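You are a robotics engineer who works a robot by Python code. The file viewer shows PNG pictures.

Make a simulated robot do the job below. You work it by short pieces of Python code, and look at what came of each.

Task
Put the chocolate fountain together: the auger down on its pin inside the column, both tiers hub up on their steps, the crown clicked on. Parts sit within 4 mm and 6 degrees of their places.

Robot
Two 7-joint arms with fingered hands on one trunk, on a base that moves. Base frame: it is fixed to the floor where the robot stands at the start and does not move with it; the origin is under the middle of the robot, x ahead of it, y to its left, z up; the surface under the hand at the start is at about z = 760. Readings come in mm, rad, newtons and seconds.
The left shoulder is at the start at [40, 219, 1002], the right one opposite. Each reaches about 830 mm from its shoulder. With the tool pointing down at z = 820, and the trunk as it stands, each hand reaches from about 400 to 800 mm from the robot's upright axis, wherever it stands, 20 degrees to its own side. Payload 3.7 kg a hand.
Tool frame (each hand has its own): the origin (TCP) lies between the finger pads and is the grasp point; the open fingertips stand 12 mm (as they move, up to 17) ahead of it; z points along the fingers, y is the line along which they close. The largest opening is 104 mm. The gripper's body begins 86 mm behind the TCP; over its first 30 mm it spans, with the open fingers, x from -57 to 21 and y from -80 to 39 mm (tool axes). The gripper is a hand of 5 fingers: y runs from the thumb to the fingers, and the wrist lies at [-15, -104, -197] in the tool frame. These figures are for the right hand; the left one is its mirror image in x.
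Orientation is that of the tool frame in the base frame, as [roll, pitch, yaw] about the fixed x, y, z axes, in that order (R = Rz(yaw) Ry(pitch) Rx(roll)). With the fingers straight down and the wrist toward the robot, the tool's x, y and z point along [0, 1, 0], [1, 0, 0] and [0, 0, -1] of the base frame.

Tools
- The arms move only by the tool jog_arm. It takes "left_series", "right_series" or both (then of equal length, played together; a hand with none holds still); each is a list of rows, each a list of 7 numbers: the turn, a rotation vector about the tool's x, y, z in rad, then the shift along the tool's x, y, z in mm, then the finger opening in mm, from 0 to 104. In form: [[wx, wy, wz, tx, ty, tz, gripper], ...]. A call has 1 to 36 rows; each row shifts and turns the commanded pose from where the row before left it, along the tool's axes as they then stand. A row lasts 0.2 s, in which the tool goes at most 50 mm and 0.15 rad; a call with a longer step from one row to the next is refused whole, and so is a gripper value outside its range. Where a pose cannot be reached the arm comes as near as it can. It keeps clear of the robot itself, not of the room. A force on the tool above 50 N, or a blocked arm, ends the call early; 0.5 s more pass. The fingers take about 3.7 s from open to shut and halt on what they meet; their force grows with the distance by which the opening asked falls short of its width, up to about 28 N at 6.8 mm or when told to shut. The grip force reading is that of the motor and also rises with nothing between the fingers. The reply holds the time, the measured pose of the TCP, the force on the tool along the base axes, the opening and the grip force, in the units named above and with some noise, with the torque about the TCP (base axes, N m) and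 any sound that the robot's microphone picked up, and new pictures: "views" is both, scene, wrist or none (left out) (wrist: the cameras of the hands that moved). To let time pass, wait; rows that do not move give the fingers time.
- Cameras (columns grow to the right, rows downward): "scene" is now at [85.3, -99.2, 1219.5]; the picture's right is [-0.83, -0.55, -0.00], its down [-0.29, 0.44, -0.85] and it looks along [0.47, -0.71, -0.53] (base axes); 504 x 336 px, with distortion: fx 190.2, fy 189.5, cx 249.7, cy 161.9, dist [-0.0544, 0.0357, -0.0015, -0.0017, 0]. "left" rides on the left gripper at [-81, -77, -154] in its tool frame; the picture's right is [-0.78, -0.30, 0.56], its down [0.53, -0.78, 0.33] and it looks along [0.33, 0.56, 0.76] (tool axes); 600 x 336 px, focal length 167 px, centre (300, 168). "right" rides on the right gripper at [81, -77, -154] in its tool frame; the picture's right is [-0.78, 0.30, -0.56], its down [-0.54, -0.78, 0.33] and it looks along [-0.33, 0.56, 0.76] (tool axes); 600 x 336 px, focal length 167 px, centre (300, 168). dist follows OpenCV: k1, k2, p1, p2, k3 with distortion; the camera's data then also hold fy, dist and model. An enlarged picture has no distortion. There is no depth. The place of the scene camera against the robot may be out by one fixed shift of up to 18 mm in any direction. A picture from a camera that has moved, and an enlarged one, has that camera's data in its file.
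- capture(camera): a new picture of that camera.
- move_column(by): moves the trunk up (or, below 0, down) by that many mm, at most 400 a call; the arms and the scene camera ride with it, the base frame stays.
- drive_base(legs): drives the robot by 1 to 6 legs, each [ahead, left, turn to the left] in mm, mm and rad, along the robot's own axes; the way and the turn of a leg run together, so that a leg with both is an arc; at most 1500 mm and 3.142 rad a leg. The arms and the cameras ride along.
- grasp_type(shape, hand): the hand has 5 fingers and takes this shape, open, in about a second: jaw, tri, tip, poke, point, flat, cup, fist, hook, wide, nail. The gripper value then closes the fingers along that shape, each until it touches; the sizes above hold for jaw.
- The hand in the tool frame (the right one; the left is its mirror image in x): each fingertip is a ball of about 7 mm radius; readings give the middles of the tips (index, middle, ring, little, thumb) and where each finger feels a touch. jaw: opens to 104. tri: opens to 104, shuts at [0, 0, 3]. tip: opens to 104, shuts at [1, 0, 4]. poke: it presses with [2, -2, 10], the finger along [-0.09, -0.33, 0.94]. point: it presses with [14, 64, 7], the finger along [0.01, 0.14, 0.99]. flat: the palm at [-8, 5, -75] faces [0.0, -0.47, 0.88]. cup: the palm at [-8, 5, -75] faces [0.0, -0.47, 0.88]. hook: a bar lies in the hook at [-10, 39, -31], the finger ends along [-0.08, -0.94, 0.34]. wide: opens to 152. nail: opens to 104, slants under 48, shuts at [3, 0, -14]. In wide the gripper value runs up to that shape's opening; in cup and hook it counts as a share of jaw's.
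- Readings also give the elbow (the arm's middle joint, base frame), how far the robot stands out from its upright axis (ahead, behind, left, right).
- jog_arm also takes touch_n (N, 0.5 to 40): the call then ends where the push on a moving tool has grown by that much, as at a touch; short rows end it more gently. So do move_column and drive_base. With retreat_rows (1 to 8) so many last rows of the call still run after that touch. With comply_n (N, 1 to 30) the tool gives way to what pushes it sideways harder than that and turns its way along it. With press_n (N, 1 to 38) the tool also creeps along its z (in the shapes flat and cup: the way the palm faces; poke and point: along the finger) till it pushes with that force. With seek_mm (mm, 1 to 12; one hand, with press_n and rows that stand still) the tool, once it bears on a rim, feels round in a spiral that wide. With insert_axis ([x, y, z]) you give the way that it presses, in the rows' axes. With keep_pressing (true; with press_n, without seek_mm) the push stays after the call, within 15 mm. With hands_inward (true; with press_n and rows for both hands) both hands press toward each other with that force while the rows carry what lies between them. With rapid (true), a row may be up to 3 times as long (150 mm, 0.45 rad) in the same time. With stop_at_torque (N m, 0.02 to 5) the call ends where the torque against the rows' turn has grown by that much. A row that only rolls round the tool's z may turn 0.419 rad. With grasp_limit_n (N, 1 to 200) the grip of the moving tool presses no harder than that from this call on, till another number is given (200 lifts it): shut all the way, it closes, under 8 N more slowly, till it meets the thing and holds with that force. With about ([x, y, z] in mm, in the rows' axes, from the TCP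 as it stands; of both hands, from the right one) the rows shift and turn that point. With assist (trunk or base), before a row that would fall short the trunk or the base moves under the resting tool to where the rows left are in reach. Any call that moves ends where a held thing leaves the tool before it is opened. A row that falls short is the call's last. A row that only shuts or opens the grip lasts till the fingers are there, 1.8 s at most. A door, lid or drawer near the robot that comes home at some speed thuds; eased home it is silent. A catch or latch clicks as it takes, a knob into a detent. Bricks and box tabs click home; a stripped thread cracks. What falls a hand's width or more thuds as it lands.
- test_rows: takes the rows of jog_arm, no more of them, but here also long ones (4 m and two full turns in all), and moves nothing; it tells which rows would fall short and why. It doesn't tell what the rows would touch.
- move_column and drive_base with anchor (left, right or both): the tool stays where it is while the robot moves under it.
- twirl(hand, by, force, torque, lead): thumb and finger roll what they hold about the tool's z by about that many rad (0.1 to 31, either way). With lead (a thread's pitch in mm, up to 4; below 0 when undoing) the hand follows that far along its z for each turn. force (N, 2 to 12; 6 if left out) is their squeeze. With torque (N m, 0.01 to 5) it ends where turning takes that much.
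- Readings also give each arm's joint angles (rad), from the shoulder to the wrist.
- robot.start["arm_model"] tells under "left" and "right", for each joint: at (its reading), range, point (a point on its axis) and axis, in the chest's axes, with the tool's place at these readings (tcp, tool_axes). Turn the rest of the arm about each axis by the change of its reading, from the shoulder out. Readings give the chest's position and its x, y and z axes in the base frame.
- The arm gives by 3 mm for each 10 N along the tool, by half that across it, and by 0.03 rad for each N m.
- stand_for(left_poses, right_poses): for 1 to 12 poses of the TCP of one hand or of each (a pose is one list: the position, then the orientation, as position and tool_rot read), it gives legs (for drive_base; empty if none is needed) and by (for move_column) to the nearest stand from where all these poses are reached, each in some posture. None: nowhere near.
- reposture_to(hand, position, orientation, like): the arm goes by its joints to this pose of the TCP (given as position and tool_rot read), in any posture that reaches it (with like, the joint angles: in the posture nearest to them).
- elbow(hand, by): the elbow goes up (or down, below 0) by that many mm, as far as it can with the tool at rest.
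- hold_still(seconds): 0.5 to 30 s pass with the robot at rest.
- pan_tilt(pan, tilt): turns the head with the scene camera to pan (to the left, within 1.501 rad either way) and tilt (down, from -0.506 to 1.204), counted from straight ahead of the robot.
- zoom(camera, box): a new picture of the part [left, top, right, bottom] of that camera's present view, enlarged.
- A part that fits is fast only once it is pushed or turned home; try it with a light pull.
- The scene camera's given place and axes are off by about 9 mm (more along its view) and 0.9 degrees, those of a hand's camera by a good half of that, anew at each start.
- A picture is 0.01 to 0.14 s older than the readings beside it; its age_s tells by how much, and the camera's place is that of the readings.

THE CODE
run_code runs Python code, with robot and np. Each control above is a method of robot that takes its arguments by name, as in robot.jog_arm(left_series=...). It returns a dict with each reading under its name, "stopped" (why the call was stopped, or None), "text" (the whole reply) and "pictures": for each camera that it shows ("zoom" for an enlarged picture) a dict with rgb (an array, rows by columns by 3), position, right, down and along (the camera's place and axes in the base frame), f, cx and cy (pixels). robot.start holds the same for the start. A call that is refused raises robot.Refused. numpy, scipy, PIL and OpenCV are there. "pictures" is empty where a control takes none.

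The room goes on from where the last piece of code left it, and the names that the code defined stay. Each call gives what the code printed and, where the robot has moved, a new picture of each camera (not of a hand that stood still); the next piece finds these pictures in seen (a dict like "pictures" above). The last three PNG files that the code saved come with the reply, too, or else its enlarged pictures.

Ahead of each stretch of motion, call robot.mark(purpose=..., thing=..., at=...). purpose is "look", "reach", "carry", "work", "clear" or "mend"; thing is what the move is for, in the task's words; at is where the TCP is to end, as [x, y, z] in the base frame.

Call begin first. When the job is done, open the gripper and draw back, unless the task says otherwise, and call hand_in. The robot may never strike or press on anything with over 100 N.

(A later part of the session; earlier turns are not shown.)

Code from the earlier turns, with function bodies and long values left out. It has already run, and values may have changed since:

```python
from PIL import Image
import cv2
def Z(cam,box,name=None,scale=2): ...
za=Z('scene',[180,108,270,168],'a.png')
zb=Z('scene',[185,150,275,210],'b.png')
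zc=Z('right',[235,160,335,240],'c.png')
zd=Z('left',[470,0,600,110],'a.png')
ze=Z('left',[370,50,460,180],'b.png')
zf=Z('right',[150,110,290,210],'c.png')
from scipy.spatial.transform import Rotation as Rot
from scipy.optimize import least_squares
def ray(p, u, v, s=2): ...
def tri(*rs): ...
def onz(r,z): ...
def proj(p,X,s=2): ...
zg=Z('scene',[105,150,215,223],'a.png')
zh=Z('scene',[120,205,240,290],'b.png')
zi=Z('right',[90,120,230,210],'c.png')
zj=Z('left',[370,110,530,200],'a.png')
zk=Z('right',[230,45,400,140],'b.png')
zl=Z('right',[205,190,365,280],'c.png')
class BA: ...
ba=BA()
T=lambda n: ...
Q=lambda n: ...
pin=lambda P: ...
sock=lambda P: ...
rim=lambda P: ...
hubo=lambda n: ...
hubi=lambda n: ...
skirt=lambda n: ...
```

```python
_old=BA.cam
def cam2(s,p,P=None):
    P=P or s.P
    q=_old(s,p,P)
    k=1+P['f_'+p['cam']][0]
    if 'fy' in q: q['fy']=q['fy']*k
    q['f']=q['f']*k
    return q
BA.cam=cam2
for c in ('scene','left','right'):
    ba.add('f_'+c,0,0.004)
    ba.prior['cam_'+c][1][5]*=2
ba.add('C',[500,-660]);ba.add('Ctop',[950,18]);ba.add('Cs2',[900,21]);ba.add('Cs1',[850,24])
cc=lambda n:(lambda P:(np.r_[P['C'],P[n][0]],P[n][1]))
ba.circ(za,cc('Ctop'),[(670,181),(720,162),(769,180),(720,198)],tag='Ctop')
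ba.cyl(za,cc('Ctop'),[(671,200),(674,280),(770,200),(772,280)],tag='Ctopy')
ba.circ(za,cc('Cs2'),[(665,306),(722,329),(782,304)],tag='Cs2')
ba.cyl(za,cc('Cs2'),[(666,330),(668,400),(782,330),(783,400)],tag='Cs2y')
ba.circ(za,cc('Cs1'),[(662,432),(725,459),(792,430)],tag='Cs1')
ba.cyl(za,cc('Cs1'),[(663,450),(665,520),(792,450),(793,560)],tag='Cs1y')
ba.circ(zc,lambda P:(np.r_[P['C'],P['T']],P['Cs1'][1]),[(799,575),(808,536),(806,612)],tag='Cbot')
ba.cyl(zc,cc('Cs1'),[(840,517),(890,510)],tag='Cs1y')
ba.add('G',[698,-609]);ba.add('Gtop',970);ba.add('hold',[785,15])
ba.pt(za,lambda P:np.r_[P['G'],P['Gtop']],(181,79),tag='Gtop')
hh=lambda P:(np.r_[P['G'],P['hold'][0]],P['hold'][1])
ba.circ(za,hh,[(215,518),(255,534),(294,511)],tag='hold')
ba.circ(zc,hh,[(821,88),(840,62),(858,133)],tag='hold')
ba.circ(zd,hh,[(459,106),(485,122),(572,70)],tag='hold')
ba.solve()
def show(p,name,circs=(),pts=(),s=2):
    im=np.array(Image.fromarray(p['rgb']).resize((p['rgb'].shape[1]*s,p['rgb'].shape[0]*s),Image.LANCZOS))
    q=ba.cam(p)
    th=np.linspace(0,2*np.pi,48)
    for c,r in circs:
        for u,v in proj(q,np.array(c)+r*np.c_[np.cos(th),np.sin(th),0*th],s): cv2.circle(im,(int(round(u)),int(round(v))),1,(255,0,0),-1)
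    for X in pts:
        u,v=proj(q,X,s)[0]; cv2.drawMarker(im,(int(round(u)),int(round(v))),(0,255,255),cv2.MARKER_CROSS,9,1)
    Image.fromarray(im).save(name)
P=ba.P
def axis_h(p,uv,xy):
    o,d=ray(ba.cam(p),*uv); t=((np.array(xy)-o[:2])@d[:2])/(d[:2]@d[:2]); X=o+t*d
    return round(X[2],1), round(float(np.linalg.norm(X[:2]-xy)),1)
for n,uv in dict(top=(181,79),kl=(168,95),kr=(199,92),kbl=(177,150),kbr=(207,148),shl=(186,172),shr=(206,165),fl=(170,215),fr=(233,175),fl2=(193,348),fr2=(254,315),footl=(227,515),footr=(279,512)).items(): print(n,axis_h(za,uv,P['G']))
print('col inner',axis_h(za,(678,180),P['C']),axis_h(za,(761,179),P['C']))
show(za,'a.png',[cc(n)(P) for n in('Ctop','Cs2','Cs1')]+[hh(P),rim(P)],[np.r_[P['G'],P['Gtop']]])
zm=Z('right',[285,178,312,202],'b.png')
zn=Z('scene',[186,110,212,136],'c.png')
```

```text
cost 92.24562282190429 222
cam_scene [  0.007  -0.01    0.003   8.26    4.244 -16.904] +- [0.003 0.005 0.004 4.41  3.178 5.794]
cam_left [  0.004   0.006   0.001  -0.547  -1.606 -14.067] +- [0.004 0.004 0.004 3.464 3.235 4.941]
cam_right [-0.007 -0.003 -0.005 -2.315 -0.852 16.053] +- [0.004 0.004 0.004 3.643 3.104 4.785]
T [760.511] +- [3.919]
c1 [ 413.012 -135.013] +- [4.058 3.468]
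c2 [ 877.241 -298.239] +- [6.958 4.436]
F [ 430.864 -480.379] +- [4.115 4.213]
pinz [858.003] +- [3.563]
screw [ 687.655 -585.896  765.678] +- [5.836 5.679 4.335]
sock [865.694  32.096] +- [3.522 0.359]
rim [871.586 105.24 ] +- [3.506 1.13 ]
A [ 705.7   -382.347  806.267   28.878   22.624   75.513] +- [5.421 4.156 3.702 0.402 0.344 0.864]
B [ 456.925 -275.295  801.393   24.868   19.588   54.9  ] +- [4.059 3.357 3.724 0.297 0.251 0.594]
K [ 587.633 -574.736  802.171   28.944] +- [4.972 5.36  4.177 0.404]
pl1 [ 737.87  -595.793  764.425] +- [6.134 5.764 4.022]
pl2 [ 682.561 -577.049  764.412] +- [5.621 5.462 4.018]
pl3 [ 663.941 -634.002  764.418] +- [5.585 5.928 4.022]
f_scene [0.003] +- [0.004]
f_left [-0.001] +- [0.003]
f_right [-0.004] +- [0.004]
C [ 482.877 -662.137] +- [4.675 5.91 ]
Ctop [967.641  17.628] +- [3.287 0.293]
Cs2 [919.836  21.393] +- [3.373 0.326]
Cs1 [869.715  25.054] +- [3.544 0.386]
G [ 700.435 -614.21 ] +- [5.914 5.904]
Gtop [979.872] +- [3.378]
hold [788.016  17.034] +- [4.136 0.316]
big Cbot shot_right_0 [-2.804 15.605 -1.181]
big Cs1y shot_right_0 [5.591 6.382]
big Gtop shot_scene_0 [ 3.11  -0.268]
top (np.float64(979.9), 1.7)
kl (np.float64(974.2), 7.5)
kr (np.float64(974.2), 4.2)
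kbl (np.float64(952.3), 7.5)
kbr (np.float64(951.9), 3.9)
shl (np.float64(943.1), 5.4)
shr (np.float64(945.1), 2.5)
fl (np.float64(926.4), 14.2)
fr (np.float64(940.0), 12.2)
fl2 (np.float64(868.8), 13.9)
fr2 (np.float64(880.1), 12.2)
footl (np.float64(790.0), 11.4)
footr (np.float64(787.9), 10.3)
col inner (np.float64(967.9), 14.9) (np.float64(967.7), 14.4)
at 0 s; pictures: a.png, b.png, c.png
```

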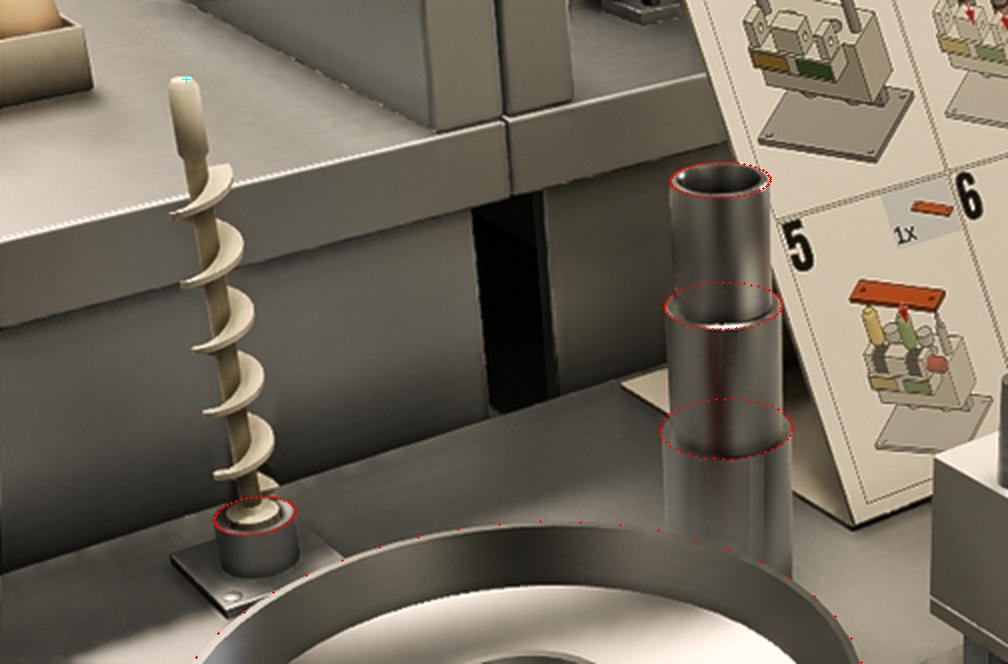

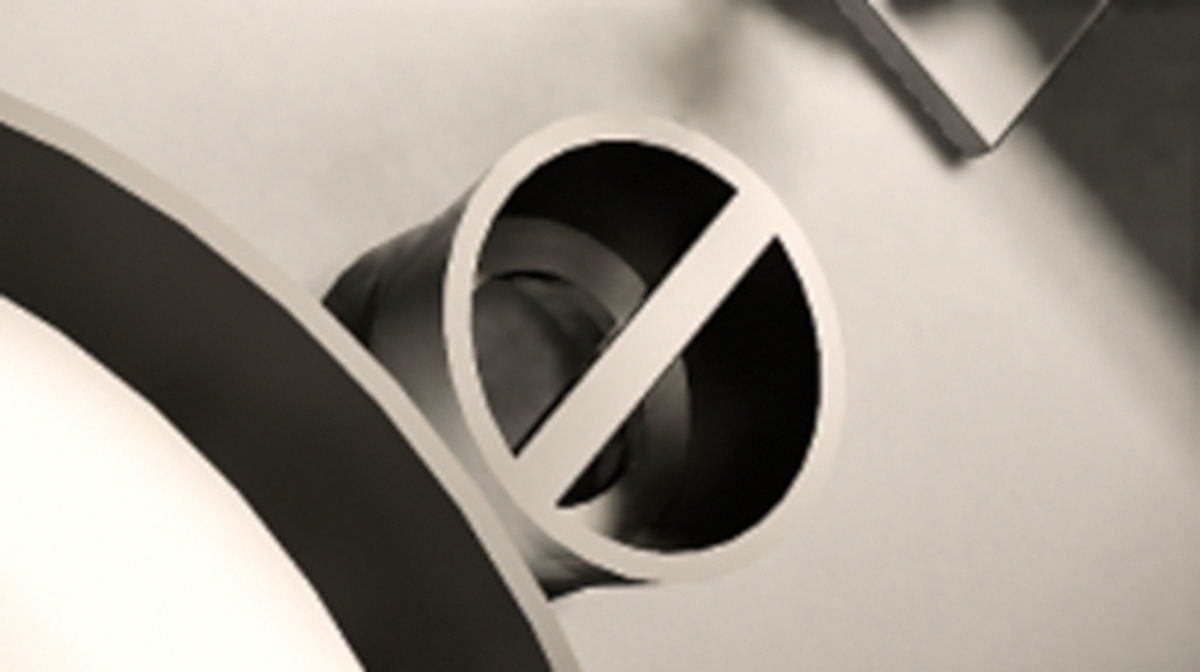

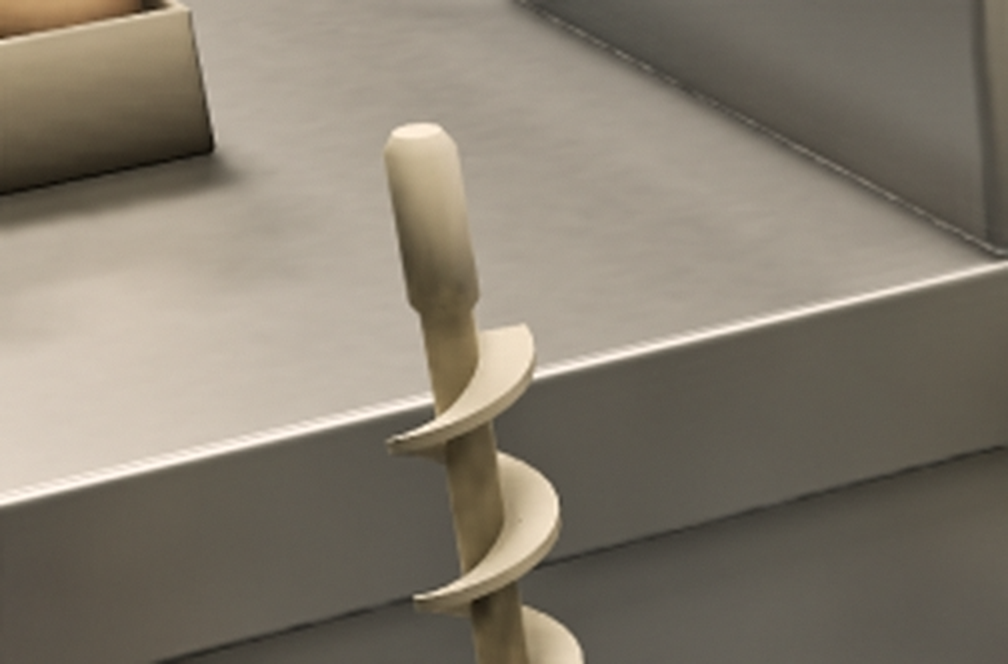

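```python
zo=Z('right',[295,205,335,245])
ba.reg(zo,'right',0)
show(zo,'a.png',[(np.r_[P['C'],P['T']],P['Cs1'][1])])
zp=Z('left',[560,0,600,40]); ba.reg(zp,'left',0)
show(zp,'b.png',[(np.r_[P['C'],P['T']],P['Cs1'][1])])
zq=Z('scene',[215,85,365,205],'c.png'); ba.reg(zq,'scene',0)
```

```text
at 0 s; pictures: a.png, b.png, c.png
```

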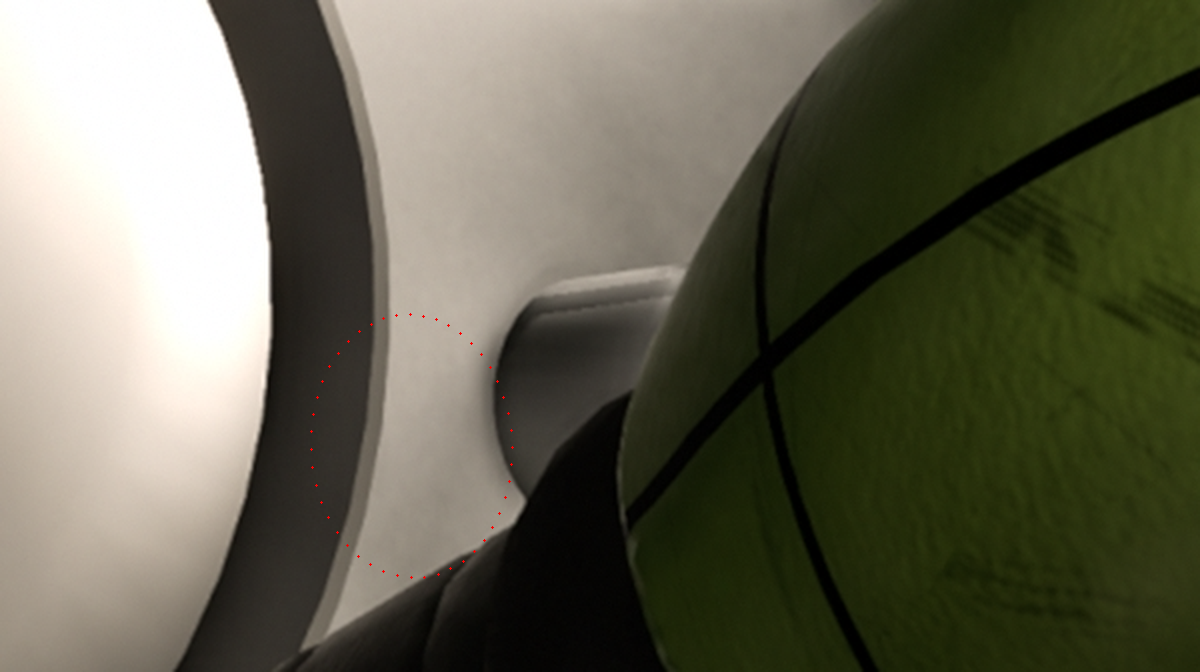

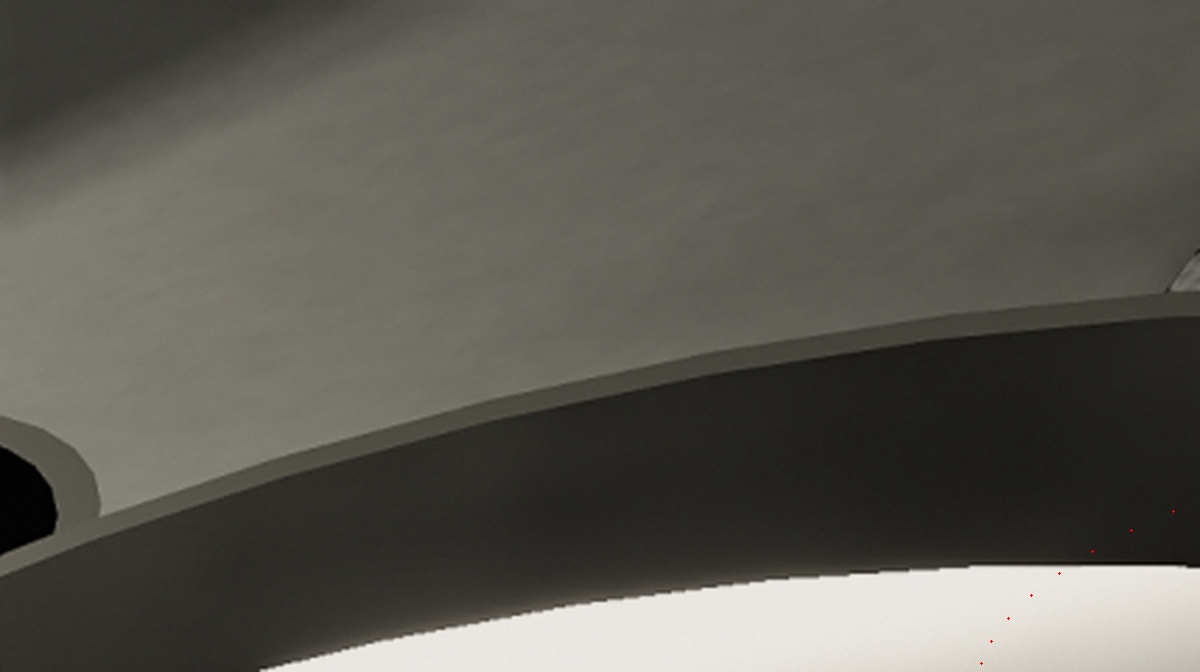

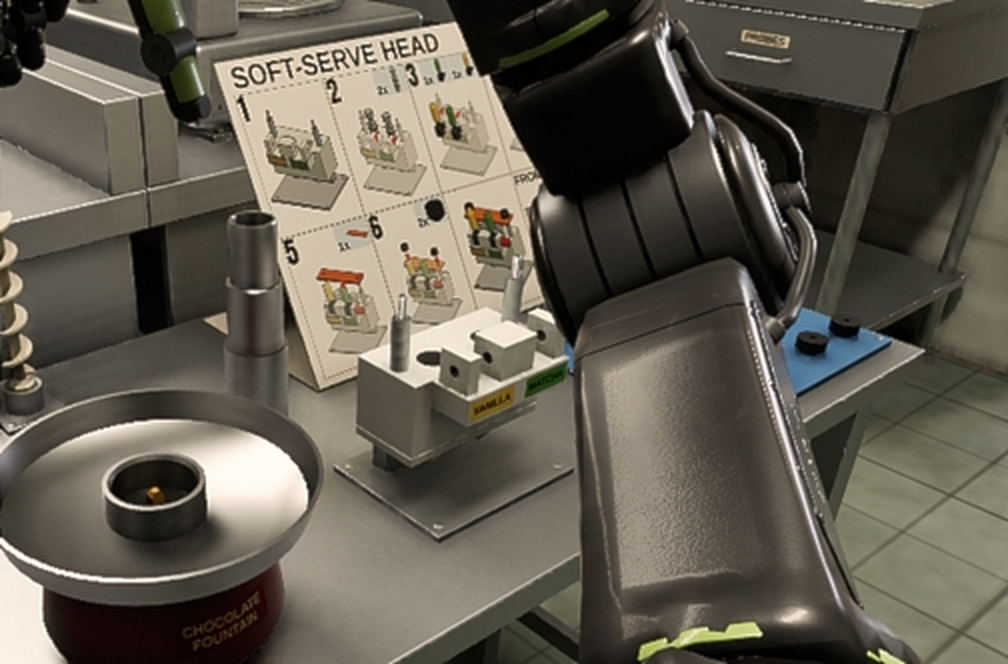

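```python
ba.P['C']=np.array([515.,-705]);ba.P['Ctop']=np.array([948,19.]);ba.P['Cs2']=np.array([897,23.]);ba.P['Cs1']=np.array([843,27.])
ba.obs=[o for o in ba.obs if o[5]!='Gtop']
ba.add('Gt',[701,-613,980]); ba.extra.append(lambda P:(P['Gt'][:2]-P['G'])/3); del ba.P['Gtop']
ba.pt(za,Q('Gt'),(181,79),tag='Gtop')
ba.cyl(zp,cc('Cs1'),[(1168,290),(1198,250)],sig=4,tag='Cs1y')
ba.solve(); P=ba.P
print('col inner',axis_h(za,(678,180),P['C']),axis_h(za,(761,179),P['C']))
# socket floor, inner radius
for p,uvs in ((zc,[(333,510),(520,510),(425,408),(418,616)]),(zd,[(776,472),(1099,430)])):
    print([round(np.linalg.norm(onz(ray(ba.cam(p),*uv),P['sock'][0])[:2]-P['F']),1) for uv in uvs])
for z in (835,840,845,850):
    print(z,[round(np.linalg.norm(onz(ray(ba.cam(p),*uv),z)[:2]-P['F']),1) for p,uv in ((zb,(470,366)),(zd,(860,598)),(zc,(292,515)),(zc,(483,520)),(zd,(930,433)))])
print('pin corners',[onz(ray(ba.cam(zc),*uv),P['pinz'][0]-3)[:2]-P['F'] for uv in ((416,494),(432,513),(416,529),(399,511))])
print('bar',[onz(ray(ba.cam(zc),*uv),P['K'][2])[:2] for uv in ((760,214),(693,297))])
print('sign', onz(ray(ba.cam(zq),320,391),760), onz(ray(ba.cam(zq),205,321),760),'softserve plate',onz(ray(ba.cam(zq),335,468),763),onz(ray(ba.cam(zq),440,538),763),'table far',onz(ray(ba.cam(zq),924,350),760))
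```

```text
cost 32.214431640183555 226
cam_scene [  0.005  -0.009   0.006   6.476   5.377 -14.614] +- [0.003 0.005 0.004 4.296 3.143 5.706]
cam_left [  0.004   0.003   0.002  -1.093  -1.701 -12.725] +- [0.004 0.003 0.004 3.478 3.222 4.837]
cam_right [-0.003 -0.008 -0.002 -2.04  -0.148 15.82 ] +- [0.004 0.004 0.004 3.596 3.068 4.706]
T [760.564] +- [3.919]
c1 [ 414.029 -132.625] +- [3.995 3.446]
c2 [ 878.327 -295.796] +- [6.856 4.358]
F [ 432.212 -478.739] +- [4.035 4.137]
pinz [856.079] +- [3.553]
screw [ 687.498 -582.31   765.691] +- [5.702 5.536 4.302]
sock [863.785  32.092] +- [3.512 0.356]
rim [869.649 105.269] +- [3.496 1.116]
A [ 706.337 -379.881  806.157   28.839   22.592   75.513] +- [5.346 4.084 3.702 0.4   0.344 0.856]
B [ 458.12  -273.06   800.619   24.88    19.598   54.964] +- [3.992 3.313 3.725 0.295 0.251 0.59 ]
K [ 587.726 -570.817  802.702   28.731] +- [4.859 5.208 4.144 0.395]
pl1 [ 737.457 -592.276  764.533] +- [6.016 5.645 4.018]
pl2 [ 682.302 -573.439  764.526] +- [5.512 5.34  4.014]
pl3 [ 663.908 -629.916  764.543] +- [5.475 5.795 4.018]
f_scene [-0.003] +- [0.003]
f_left [-0.002] +- [0.003]
f_right [0.001] +- [0.003]
C [ 509.024 -696.942] +- [4.734 6.096]
Ctop [949.974  18.798] +- [3.293 0.31 ]
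Cs2 [899.017  22.814] +- [3.415 0.344]
Cs1 [845.038  26.037] +- [3.611 0.37 ]
G [ 700.854 -611.446] +- [5.777 5.771]
hold [787.11   17.066] +- [4.113 0.313]
Gt [ 701.248 -610.969  979.493] +- [6.241 6.069 3.475]
col inner (np.float64(950.3), 15.9) (np.float64(950.0), 15.4)
[np.float64(28.1), np.float64(28.4), np.float64(28.4), np.float64(28.5)]
[np.float64(27.7), np.float64(25.7)]
835 [np.float64(24.3), np.float64(27.8), np.float64(30.5), np.float64(29.5), np.float64(31.0)]
840 [np.float64(30.8), np.float64(31.6), np.float64(32.0), np.float64(27.3), np.float64(26.5)]
845 [np.float64(37.3), np.float64(35.4), np.float64(33.6), np.float64(25.1), np.float64(21.9)]
850 [np.float64(43.8), np.float64(39.2), np.float64(35.1), np.float64(22.8), np.float64(17.4)]
pin corners [array([4.715, 2.129]), array([ 1.99 , -4.757]), array([-4.029, -2.246]), array([-1.694,  4.717])]
bar [array([ 611.54 , -578.842]), array([ 563.266, -563.076])]
sign [ 501.644 -784.661  760.   ] [ 680.801 -845.127  760.   ] softserve plate [ 421.961 -680.143  763.   ] [ 310.396 -643.627  763.   ] table far [   52.263 -1170.524   760.   ]
at 0 s; pictures: none, as the robot has not moved
```

```python
AM=robot.start['arm_model']
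def fk(h,q):
    m=AM[h]; R=np.eye(3); t=np.zeros(3); pts=[]; axs=[]
    for i in range(7):
        p=np.array(m['point'][i]); a=np.array(m['axis'][i]); a=a/np.linalg.norm(a)
        pts.append(R@p+t); axs.append(R@a)
        Ri=cv2.Rodrigues(a*(q[i]-m['at'][i]))[0]
        t=R@(p-Ri@p)+t; R=R@Ri
    return R@np.array(m['tcp'])+t, R@np.array(m['tool_axes']).T, np.array(pts), np.array(axs)
def ik(h,p,Rt,q0,iters=120):
    rg=np.array(AM[h]['range']); q=np.array(q0,float); mid=rg.mean(1); hw=(rg[:,1]-rg[:,0])/2
    for it in range(iters):
        t,R,pts,axs=fk(h,q)
        e=np.r_[(p-t)/300,Rot.from_matrix(Rt@R.T).as_rotvec()]
        J=np.r_[np.cross(axs,t-pts).T/300,axs.T]
        Ji=J.T@np.linalg.inv(J@J.T+1e-3*np.eye(6))
        g=-((q-mid)/hw)**7*0.3*(it<iters-15)
        dq=Ji@e+(np.eye(7)-np.linalg.pinv(J)@J)@g
        dq*=min(1,0.25/max(np.abs(dq).max(),1e-9))
        q=np.clip(q+dq,rg[:,0],rg[:,1])
    return q,np.linalg.norm(e[:3])*300+np.linalg.norm(e[3:])*100,np.minimum(q-rg[:,0],rg[:,1]-q).min()
def Rdown(yaw_deg,tilt_deg=0,pitch_deg=0):
    # tool y points along azimuth yaw; tilt about tool y so that world-up = (sin t,0,-cos t) in the tool frame
    R0=np.array([[0,1,0],[1,0,0],[0,0,-1.]]).T
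    return Rot.from_euler('z',yaw_deg,degrees=True).as_matrix()@R0@Rot.from_euler('x',pitch_deg,degrees=True).as_matrix()@Rot.from_euler('y',tilt_deg,degrees=True).as_matrix()
print(Rdown(0,40).T@[0,0,1])
hd=-19.3; Rt_=Rot.from_euler('z',hd,degrees=True).as_matrix()
tg={'C':(P['C'],930,0),'Cup':(P['C'],1065,0),'Fc':(P['F'],1010,0),'G':(P['G'],968,0),'Gup':(P['G'],1020,0),'Fg':(P['F'],1250,0),'A':(P['A'][:2],800,40),'FAup':(P['F'],1110,40),'FA':(P['F'],935,40),'B':(P['B'][:2],795,20),'K':(P['K'][:2],790,0),'FK':(P['F'],1100,0)}
import time;t0=time.time()
for (u,v,dz) in [(160,-60,150),(160,-100,120),(160,-60,200)]:
    o=Rt_@[u,v,1002+dz]; print('stand',u,v,dz)
    for n,(xy,z,tl) in tg.items():
        out=[]
        for yaw in (-30,-10,10,30):
            q,e,m=ik('right',Rt_.T@(np.r_[xy,z]-o),Rdown(yaw,tl),AM['right']['at'],60)
            out.append('%d: e%.0f m%.2f'%(yaw,e,m))
        print('  ',n,out)
print(time.time()-t0)
poses=[list(np.r_[xy,z])+list(Rot.from_matrix(Rdown(hd,tl)).as_euler('xyz')) for xy,z,tl in tg.values()]
print(robot.stand_for(right_poses=poses)['text'])
```

```text
[ 0.643  0.    -0.766]
stand 160 -60 150
   C ['-30: e0 m0.74', '-10: e0 m0.93', '10: e0 m1.02', '30: e0 m0.93']
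   Cup ['-30: e0 m0.53', '-10: e0 m0.65', '10: e0 m0.70', '30: e0 m0.63']
   Fc ['-30: e0 m0.17', '-10: e0 m0.15', '10: e0 m0.19', '30: e0 m0.28']
   G ['-30: e0 m0.70', '-10: e0 m0.83', '10: e0 m0.81', '30: e0 m0.53']
   Gup ['-30: e0 m0.64', '-10: e0 m0.76', '10: e0 m0.77', '30: e0 m0.48']
   Fg ['-30: e0 m0.18', '-10: e0 m0.27', '10: e0 m0.35', '30: e0 m0.40']
   A ['-30: e0 m0.83', '-10: e0 m0.91', '10: e0 m0.82', '30: e0 m0.23']
   FAup ['-30: e0 m0.08', '-10: e0 m0.26', '10: e0 m0.49', '30: e0 m0.67']
   FA ['-30: e0 m0.05', '-10: e0 m0.24', '10: e0 m0.46', '30: e0 m0.69']
   B ['-30: e0 m0.22', '-10: e0 m0.24', '10: e0 m0.28', '30: e0 m0.38']
   K ['-30: e0 m0.76', '-10: e0 m0.99', '10: e0 m1.07', '30: e0 m1.20']
   FK ['-30: e0 m0.28', '-10: e0 m0.26', '10: e0 m0.30', '30: e0 m0.39']
stand 160 -100 120
   C ['-30: e0 m0.63', '-10: e0 m0.82', '10: e0 m0.93', '30: e0 m0.89']
   Cup ['-30: e0 m0.47', '-10: e0 m0.58', '10: e0 m0.64', '30: e0 m0.61']
   Fc ['-30: e0 m0.21', '-10: e0 m0.17', '10: e0 m0.19', '30: e0 m0.27']
   G ['-30: e0 m0.64', '-10: e0 m0.77', '10: e0 m0.85', '30: e0 m0.62']
   Gup ['-30: e0 m0.59', '-10: e0 m0.71', '10: e0 m0.78', '30: e0 m0.54']
   Fg ['-30: e0 m0.18', '-10: e0 m0.26', '10: e0 m0.34', '30: e0 m0.39']
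   A ['-30: e0 m0.75', '-10: e0 m0.85', '10: e0 m0.79', '30: e0 m0.48']
   FAup ['-30: e0 m0.08', '-10: e0 m0.24', '10: e0 m0.45', '30: e0 m0.66']
   FA ['-30: e14 m0.00', '-10: e0 m0.15', '10: e0 m0.36', '30: e0 m0.60']
   B ['-30: e0 m0.10', '-10: e0 m0.24', '10: e0 m0.26', '30: e0 m0.35']
   K ['-30: e0 m0.65', '-10: e0 m0.87', '10: e0 m0.98', '30: e0 m1.10']
   FK ['-30: e0 m0.32', '-10: e0 m0.32', '10: e0 m0.34', '30: e0 m0.41']
stand 160 -60 200
   C ['-30: e0 m0.84', '-10: e0 m0.96', '10: e0 m1.07', '30: e0 m1.04']
   Cup ['-30: e0 m0.60', '-10: e0 m0.75', '10: e0 m0.81', '30: e0 m0.74']
   Fc ['-30: e0 m0.15', '-10: e0 m0.13', '10: e0 m0.17', '30: e0 m0.26']
   G ['-30: e0 m0.77', '-10: e0 m0.89', '10: e0 m0.80', '30: e0 m0.52']
   Gup ['-30: e0 m0.70', '-10: e0 m0.83', '10: e0 m0.81', '30: e0 m0.53']
   Fg ['-30: e0 m0.23', '-10: e0 m0.32', '10: e0 m0.41', '30: e0 m0.46']
   A ['-30: e0 m0.77', '-10: e0 m0.85', '10: e0 m0.73', '30: e20 m0.26']
   FAup ['-30: e0 m0.03', '-10: e0 m0.22', '10: e0 m0.44', '30: e0 m0.68']
   FA ['-30: e0 m0.12', '-10: e0 m0.30', '10: e0 m0.52', '30: e0 m0.70']
   B ['-30: e0 m0.38', '-10: e0 m0.36', '10: e0 m0.40', '30: e0 m0.49']
   K ['-30: e0 m0.85', '-10: e0 m1.09', '10: e0 m1.18', '30: e0 m1.17']
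   FK ['-30: e0 m0.21', '-10: e0 m0.19', '10: e0 m0.23', '30: e0 m0.32']
2.540496826171875
legs: [[75.0, -150.0, 0.0]]
by: 100.0
at 0 s; pictures: scene
```

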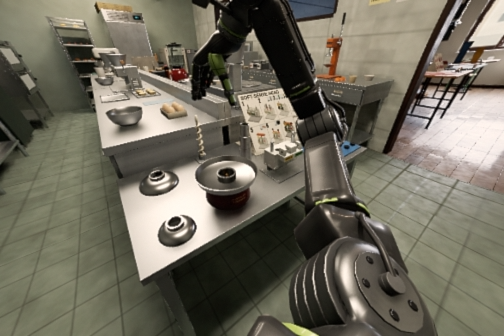

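```python
zr=Z('left',[340,160,600,335],'a.png'); ba.reg(zr,'left',0)
zs=Z('scene',[170,0,270,115],'b.png'); ba.reg(zs,'scene',0)
zt=Z('scene',[130,180,330,335],'c.png'); ba.reg(zt,'scene',0)
pl=robot.start['pictures']['left']; pr=robot.start['pictures']['right']
for z in (100,200,300):
    print(z,[onz(ray(pl,*uv,s=1),z)[:2] for uv in ((415,253),(380,268),(455,268),(368,300),(520,330))],[onz(ray(pr,*uv,s=1),z)[:2] for uv in ((60,222),(105,233),(120,262),(112,300))])
```

```text
100 [array([240.954, -71.099]), array([230.316, 133.9  ]), array([ 134.376, -187.333]), array([111.781, 276.323]), array([ -97.442, -244.542])] [array([240.528,  87.62 ]), array([255.287, -63.012]), array([ 173.591, -187.745]), array([  47.305, -257.424])]
200 [array([244.421, -76.534]), array([234.695, 110.893]), array([ 146.979, -182.804]), array([126.321, 241.108]), array([ -64.968, -235.11 ])] [array([247.935,  50.979]), array([261.436, -86.809]), array([ 186.706, -200.906]), array([  71.187, -264.644])]
300 [array([247.888, -81.968]), array([239.074,  87.886]), array([ 159.582, -178.275]), array([140.86 , 205.892]), array([ -32.494, -225.677])] [array([255.342,  14.339]), array([ 267.585, -110.606]), array([ 199.821, -214.068]), array([  95.07 , -271.864])]
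at 0 s; pictures: a.png, b.png, c.png
```

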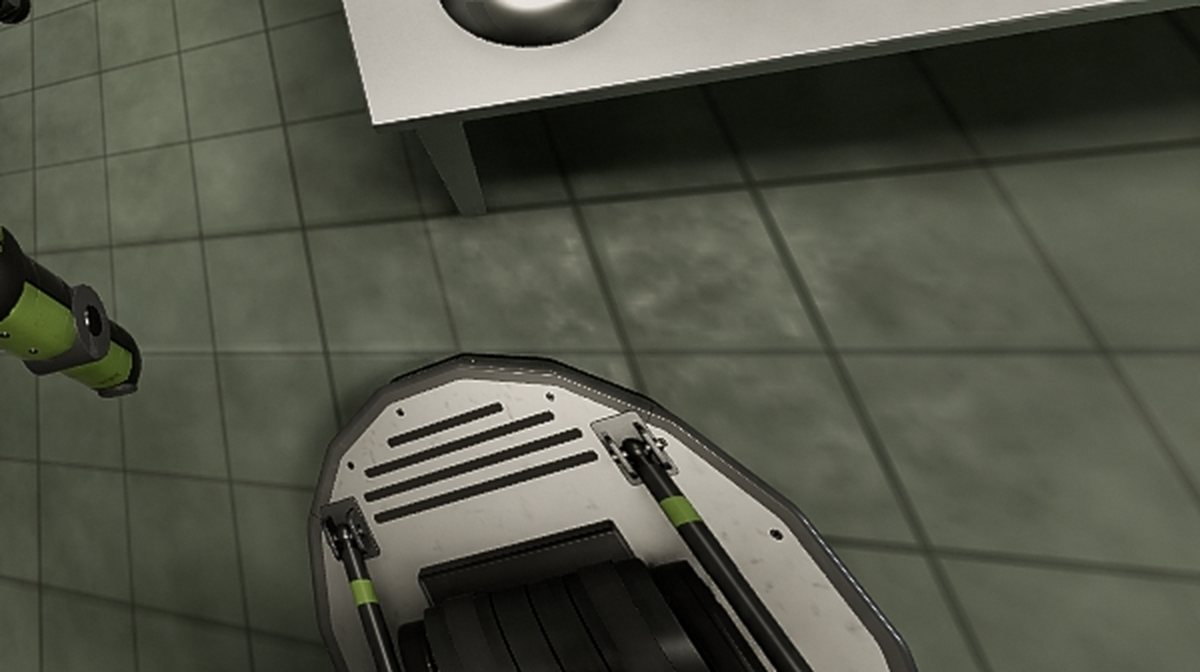

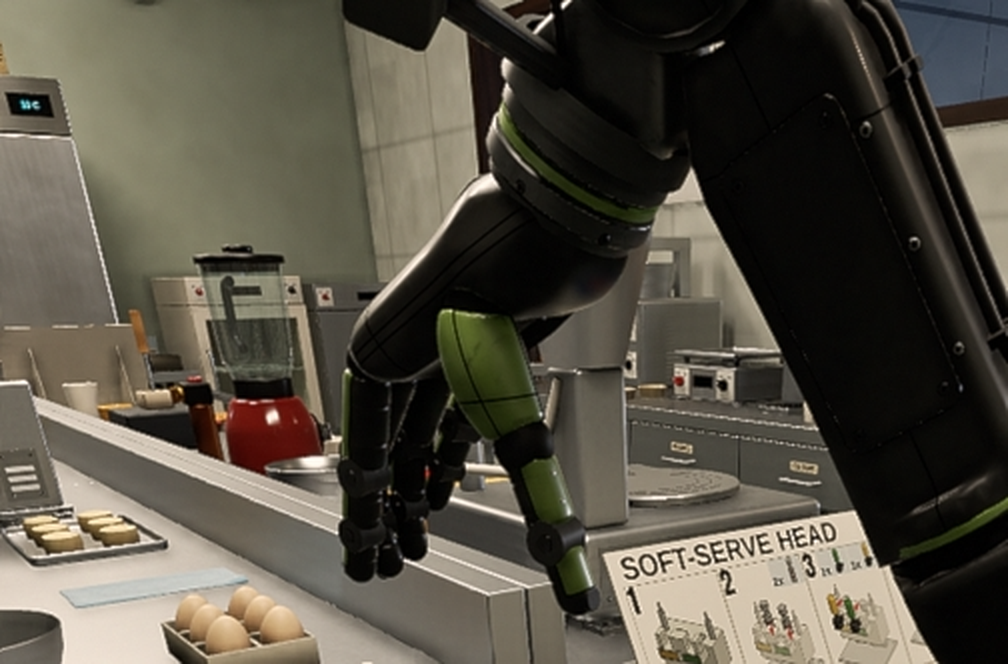

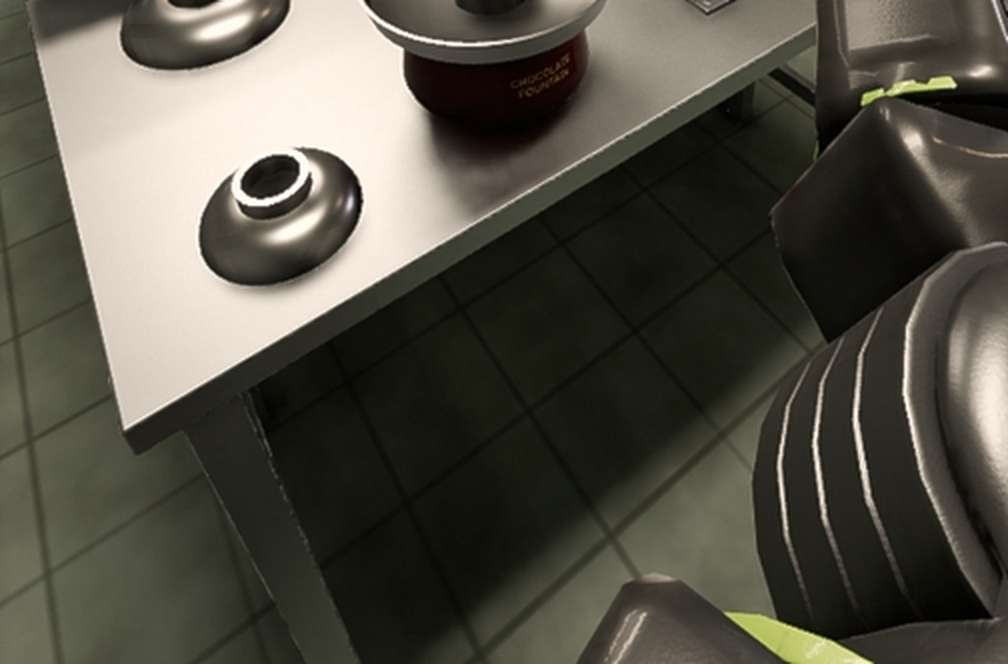

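```python
robot.mark(purpose='reach',thing='column',at=[509,-697,935])
r=robot.move_column(by=150,anchor='both'); print(r['stopped'])
r=robot.drive_base(legs=[[110,-122,-0.337]]); print(r['stopped'])
r=robot.pan_tilt(pan=-0.42,tilt=0.72); print(r['text'])
```

```text
None
None
t: 6.2
left_position: [406.0, -304.2, 1114.0]
left_tool_rot: [-3.14, -0.003, 1.239]
left_contact_force: [0.7, 0.4, -0.7]
left_wrist_torque: [-0.01, 0.03, 0.02]
left_gripper_width: 103.6
left_gripper_force: 0.0
left_shape: jaw
left_fingertips: [[-5.8, 58.2, 3.5], [11.1, 59.5, 4.4], [28.6, 59.6, 0.2], [43.2, 56.5, -18.6], [-0.3, -59.1, 2.6]]
left_joint angles: [1.981, 0.148, -1.358, 1.984, -1.717, 1.824, -1.347]
left_elbow: [475.5, -8.8, 1281.2]
right_position: [329.4, -670.1, 1116.9]
right_tool_rot: [-3.141, -0.002, 1.238]
right_contact_force: [-0.4, 0.7, 0.3]
right_wrist_torque: [0.02, -0.02, 0.02]
right_gripper_width: 103.6
right_gripper_force: 0.0
right_shape: jaw
right_fingertips: [[6.0, 59.3, 2.7], [-10.7, 58.8, 4.1], [-28.4, 59.2, 0.7], [-43.1, 56.8, -19.1], [-0.4, -58.9, 1.7]]
right_joint angles: [1.513, 1.529, -0.927, 1.948, 1.524, -1.525, 0.412]
right_elbow: [-22.9, -666.2, 1160.5]
trunk travel left (down, up): [-389.0, 83.0]
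robot x, y, heading: [86.0, -135.3, -0.335]
stands out: [481.0, 351.0, 309.0, 601.0]
chest position: [86.2, -139.6, 1150.7]
chest axes: [[0.9448, -0.3275, -0.0012], [0.3276, 0.9448, 0.0022], [0.0004, -0.0025, 1.0]]
head pan, tilt: [-0.422, 0.719]
at 6 s; pictures: scene, right, left
```

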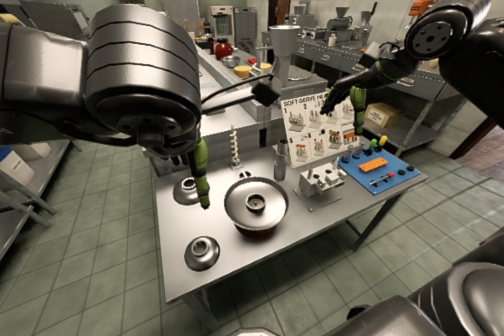

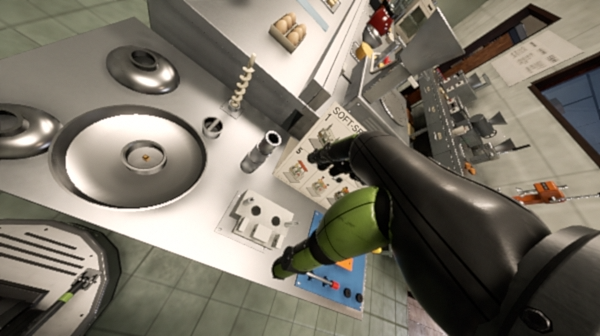

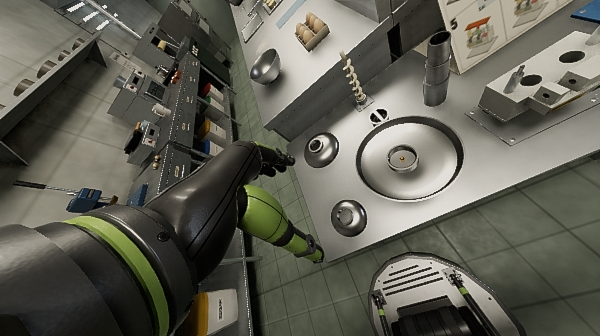

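```python
cur=r
def ZR(cam,box,shot,name=None):
    z=Z(cam,box,name); ba.reg(z,cam,shot); return z
s1=ZR('scene',[200,120,320,235],1,'a.png')
r1=ZR('right',[110,48,300,180],1,'b.png')
l1=ZR('left',[320,25,470,180],1,'c.png')
print(s1['position'],r1['position'],l1['position'],seen['scene']['position'],seen['right']['position'])
```

```text
[ 183.7 -220.8 1350. ] [ 283.9 -568.7 1271.9] [ 308.3 -354.2 1268.2] [ 183.7 -220.8 1350. ] [ 283.9 -568.7 1271.9]
at 6 s; pictures: a.png, b.png, c.png
```

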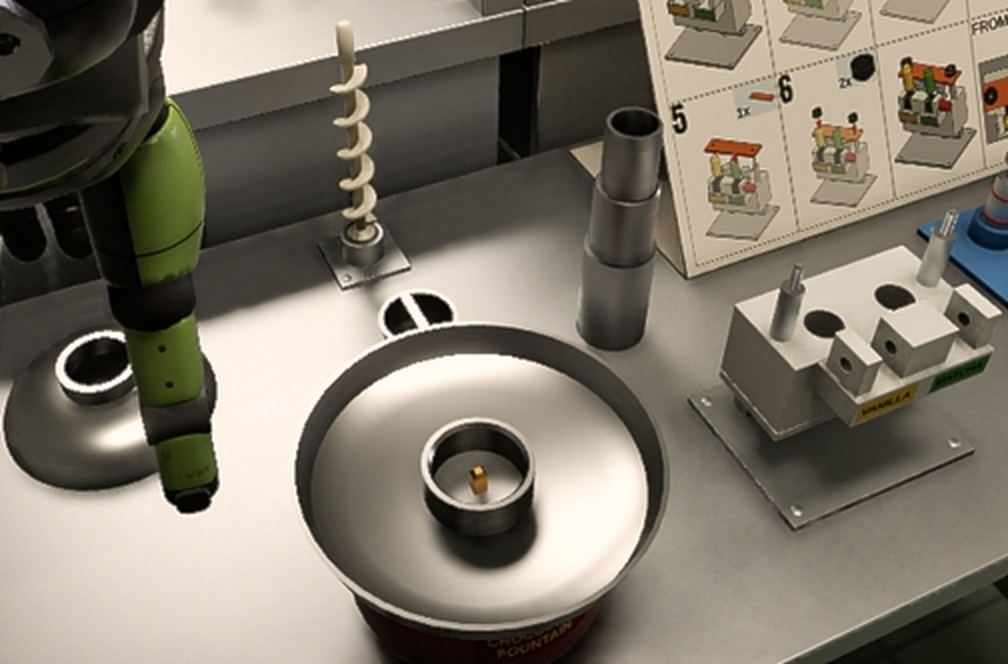

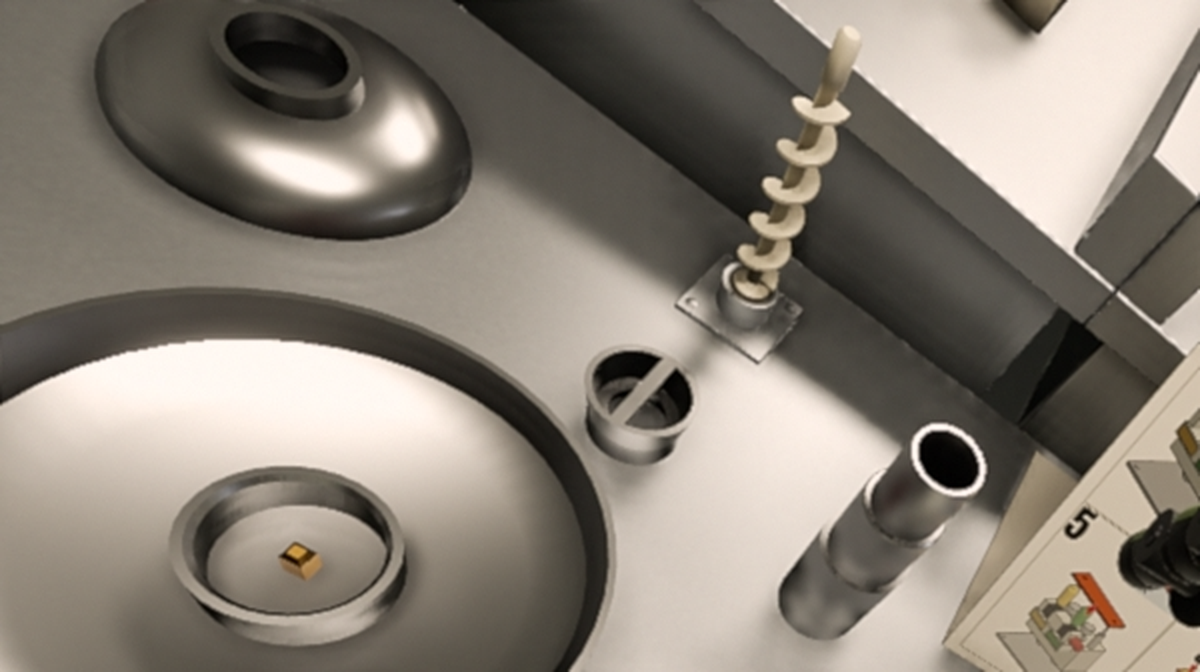

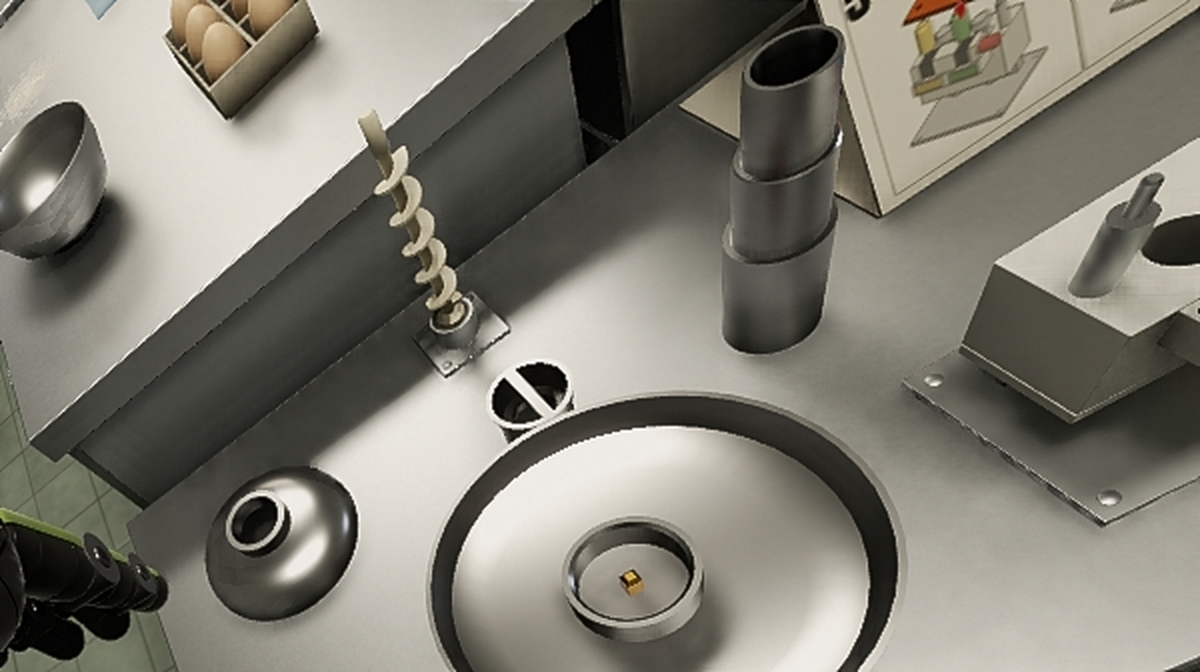

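```python
ba.pt(s1,pin,(477,470),tag='pin');ba.pt(r1,pin,(297,552),tag='pin');ba.pt(l1,pin,(631,577),tag='pin')
ba.pt(s1,Q('screw'),(347,278),tag='scr');ba.pt(r1,Q('screw'),(692,302),tag='scr');ba.pt(l1,Q('screw'),(447,365),tag='scr')
ba.pt(s1,Q('pl1'),(318,243),tag='pl1');ba.pt(s1,Q('pl2'),(341,288),tag='pl2');ba.pt(s1,Q('pl3'),(411,267),tag='pl3')
ba.pt(r1,Q('pl2'),(676,304),tag='pl2');ba.pt(r1,Q('pl3'),(759,361),tag='pl3')
ba.pt(l1,Q('pl2'),(446,375),tag='pl2');ba.pt(l1,Q('pl3'),(510,328),tag='pl3')
ba.pt(s1,Q('Gt'),(343,22),tag='Gt');ba.pt(r1,Q('Gt'),(850,32),tag='Gt');ba.pt(l1,Q('Gt'),(367,114),tag='Gt')
ba.circ(s1,sock,[(420,466),(478,417),(535,464),(478,511)],tag='sock')
ba.circ(r1,sock,[(170,540),(285,466),(406,550),(290,626)],tag='sock')
ba.circ(l1,sock,[(562,575),(635,516),(704,573),(633,629)],tag='sock')
ba.circ(s1,rim,[(294,480),(480,321),(670,470),(480,631)],tag='rim')
ba.circ(r1,rim,[(220,287),(615,550),(0,325)],tag='rim')
ba.circ(l1,rim,[(426,590),(690,391),(906,560)],tag='rim')
ba.circ(s1,cc('Ctop'),[(605,123),(634,105),(663,124),(634,142)],tag='Ctop')
ba.circ(r1,cc('Ctop'),[(911,452),(941,423),(986,468),(956,497)],tag='Ctop')
ba.circ(l1,cc('Ctop'),[(743,73),(815,23),(845,42),(772,91)],tag='Ctop')
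cb=lambda P:(np.r_[P['C'],P['T']],P['Cs1'][1])
ba.circ(s1,cb,[(612,350),(585,340),(636,343)],tag='Cbot');ba.circ(r1,cb,[(779,603),(820,638),(792,628)],tag='Cbot');ba.circ(l1,cb,[(760,353),(728,343),(805,338)],tag='Cbot')
ba.cyl(s1,cc('Cs1'),[(580,290),(650,300)],tag='Cs1y');ba.cyl(l1,cc('Cs1'),[(722,290),(830,265)],tag='Cs1y')
ba.circ(s1,cc('Cs1'),[(618,269)],tag='Cs1');ba.circ(l1,cc('Cs1'),[(760,265)],tag='Cs1')
ba.circ(s1,cc('Cs2'),[(626,204)],tag='Cs2');ba.circ(l1,cc('Cs2'),[(765,183)],tag='Cs2')
ba.circ(s1,hubo('K'),[(379,317),(418,289),(457,313)],tag='K');ba.circ(r1,hubo('K'),[(585,383),(630,344),(697,400),(648,436)],tag='K');ba.circ(l1,hubo('K'),[(487,402),(540,358),(574,386),(518,430)],tag='K')
ba.circ(r1,hubo('A'),[(209,32),(262,1),(363,72),(315,101)],tag='A');ba.circ(r1,hubi('A'),[(224,33),(265,11),(349,68),(312,90)],tag='Ai')
ba.circ(r1,skirt('A'),[(95,70),(350,240),(472,165),(200,195)],tag='As')
ba.circ(l1,hubo('A'),[(226,527),(260,492),(284,516),(250,552)],tag='A');ba.circ(l1,skirt('A'),[(205,560),(262,620),(358,520)],tag='As')
ba.circ(s1,skirt('A'),[(4,425),(90,490)],tag='As')
ba.add('sp1',[410,-690,764]);ba.add('sp2',[320,-655,764]);ba.add('sg',[502,-785])
ba.pt(s1,Q('sp1'),(706,402));ba.pt(l1,Q('sp1'),(934,380));ba.pt(zb,Q('sp1'),(863,215))
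ba.pt(s1,Q('sp2'),(797,511));ba.pt(l1,Q('sp2'),(1109,497));ba.pt(zq,Q('sp2'),(438,526))
ba.pt(s1,T('sg'),(689,278));ba.pt(l1,T('sg'),(880,217));ba.pt(r1,T('sg'),(945,644));ba.pt(za,T('sg'),(855,528))
ba.solve(verbose=2);P=ba.P
print('sign top left',tri(ray(ba.cam(zq),215,64),ray(ba.cam(zs),604,553)))
```

```text
cost 69.01750485180602 379
cam_scene [  0.004  -0.014   0.006   4.342   4.91  -10.678] +- [0.002 0.004 0.003 2.472 2.754 3.446]
cam_left [ 0.005  0.001 -0.001  0.949 -3.758 -9.733] +- [0.003 0.002 0.003 2.739 2.585 2.985]
cam_right [ 0.    -0.008 -0.004 -2.063 -2.027 18.395] +- [0.003 0.003 0.003 2.737 2.641 3.136]
shot_scene_0 [ 0.001  0.    -0.    -0.031 -0.137  0.184] +- [0.002 0.002 0.002 0.737 0.754 0.727]
shot_right_0 [ 0.     0.     0.    -0.149 -0.177  0.755] +- [0.002 0.002 0.002 0.728 0.721 0.794]
shot_left_0 [ 0.    -0.001  0.    -0.435  0.008 -0.313] +- [0.002 0.002 0.002 0.77  0.728 0.729]
T [759.919] +- [3.087]
c1 [ 418.183 -133.142] +- [3.021 2.735]
c2 [ 882.834 -294.451] +- [4.957 3.82 ]
F [ 436.996 -478.051] +- [3.029 2.775]
pinz [855.499] +- [2.956]
screw [ 692.781 -581.007  765.012] +- [4.216 3.662 3.274]
sock [863.125  32.049] +- [2.936 0.185]
rim [869.187 104.85 ] +- [2.928 0.509]
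A [ 711.289 -379.044  805.068   28.712   22.743   75.216] +- [4.036 3.337 3.034 0.251 0.231 0.445]
B [ 462.539 -273.066  799.941   24.822   19.553   54.791] +- [3.068 2.693 3.028 0.19  0.177 0.318]
K [ 592.843 -569.876  801.741   28.631] +- [3.695 3.339 3.123 0.24 ]
pl1 [ 743.114 -591.064  763.704] +- [4.472 3.837 3.176]
pl2 [ 687.756 -572.388  763.699] +- [4.141 3.6   3.17 ]
pl3 [ 669.203 -628.508  763.73 ] +- [4.12  3.705 3.174]
f_scene [-0.002] +- [0.003]
f_left [0.] +- [0.002]
f_right [0.002] +- [0.003]
C [ 515.009 -696.009] +- [3.557 3.48 ]
Ctop [948.742  18.711] +- [2.86  0.197]
Cs2 [898.301  22.726] +- [2.944 0.269]
Cs1 [843.632  25.944] +- [3.012 0.233]
G [ 706.133 -610.035] +- [4.337 3.831]
hold [786.465  17.028] +- [3.324 0.26 ]
Gt [ 705.983 -609.481  978.453] +- [4.239 3.655 2.941]
shot_scene_1 [-0.001 -0.001  0.001  0.058  0.168 -0.201] +- [0.002 0.002 0.002 0.738 0.756 0.729]
shot_right_1 [-0.    -0.001 -0.001  0.068  0.097 -0.6  ] +- [0.002 0.002 0.002 0.737 0.72  0.767]
shot_left_1 [ 0.     0.001 -0.     0.478 -0.145  0.227] +- [0.002 0.002 0.002 0.769 0.734 0.722]
sp1 [ 416.463 -683.917  765.612] +- [3.444 3.755 3.592]
sp2 [ 321.873 -652.264  765.085] +- [3.089 3.525 3.902]
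sg [ 507.28 -781.37] +- [3.735 3.879]
big rim shot_scene_1 [-3.123  0.044  0.492 -0.031]
big As shot_right_1 [-0.298  0.433 -1.059 -3.718]
sign top left (array([  75.371,  -92.073, 1220.952]), [0.0, 0.0])
at 6 s; pictures: none, as the robot has not moved
```

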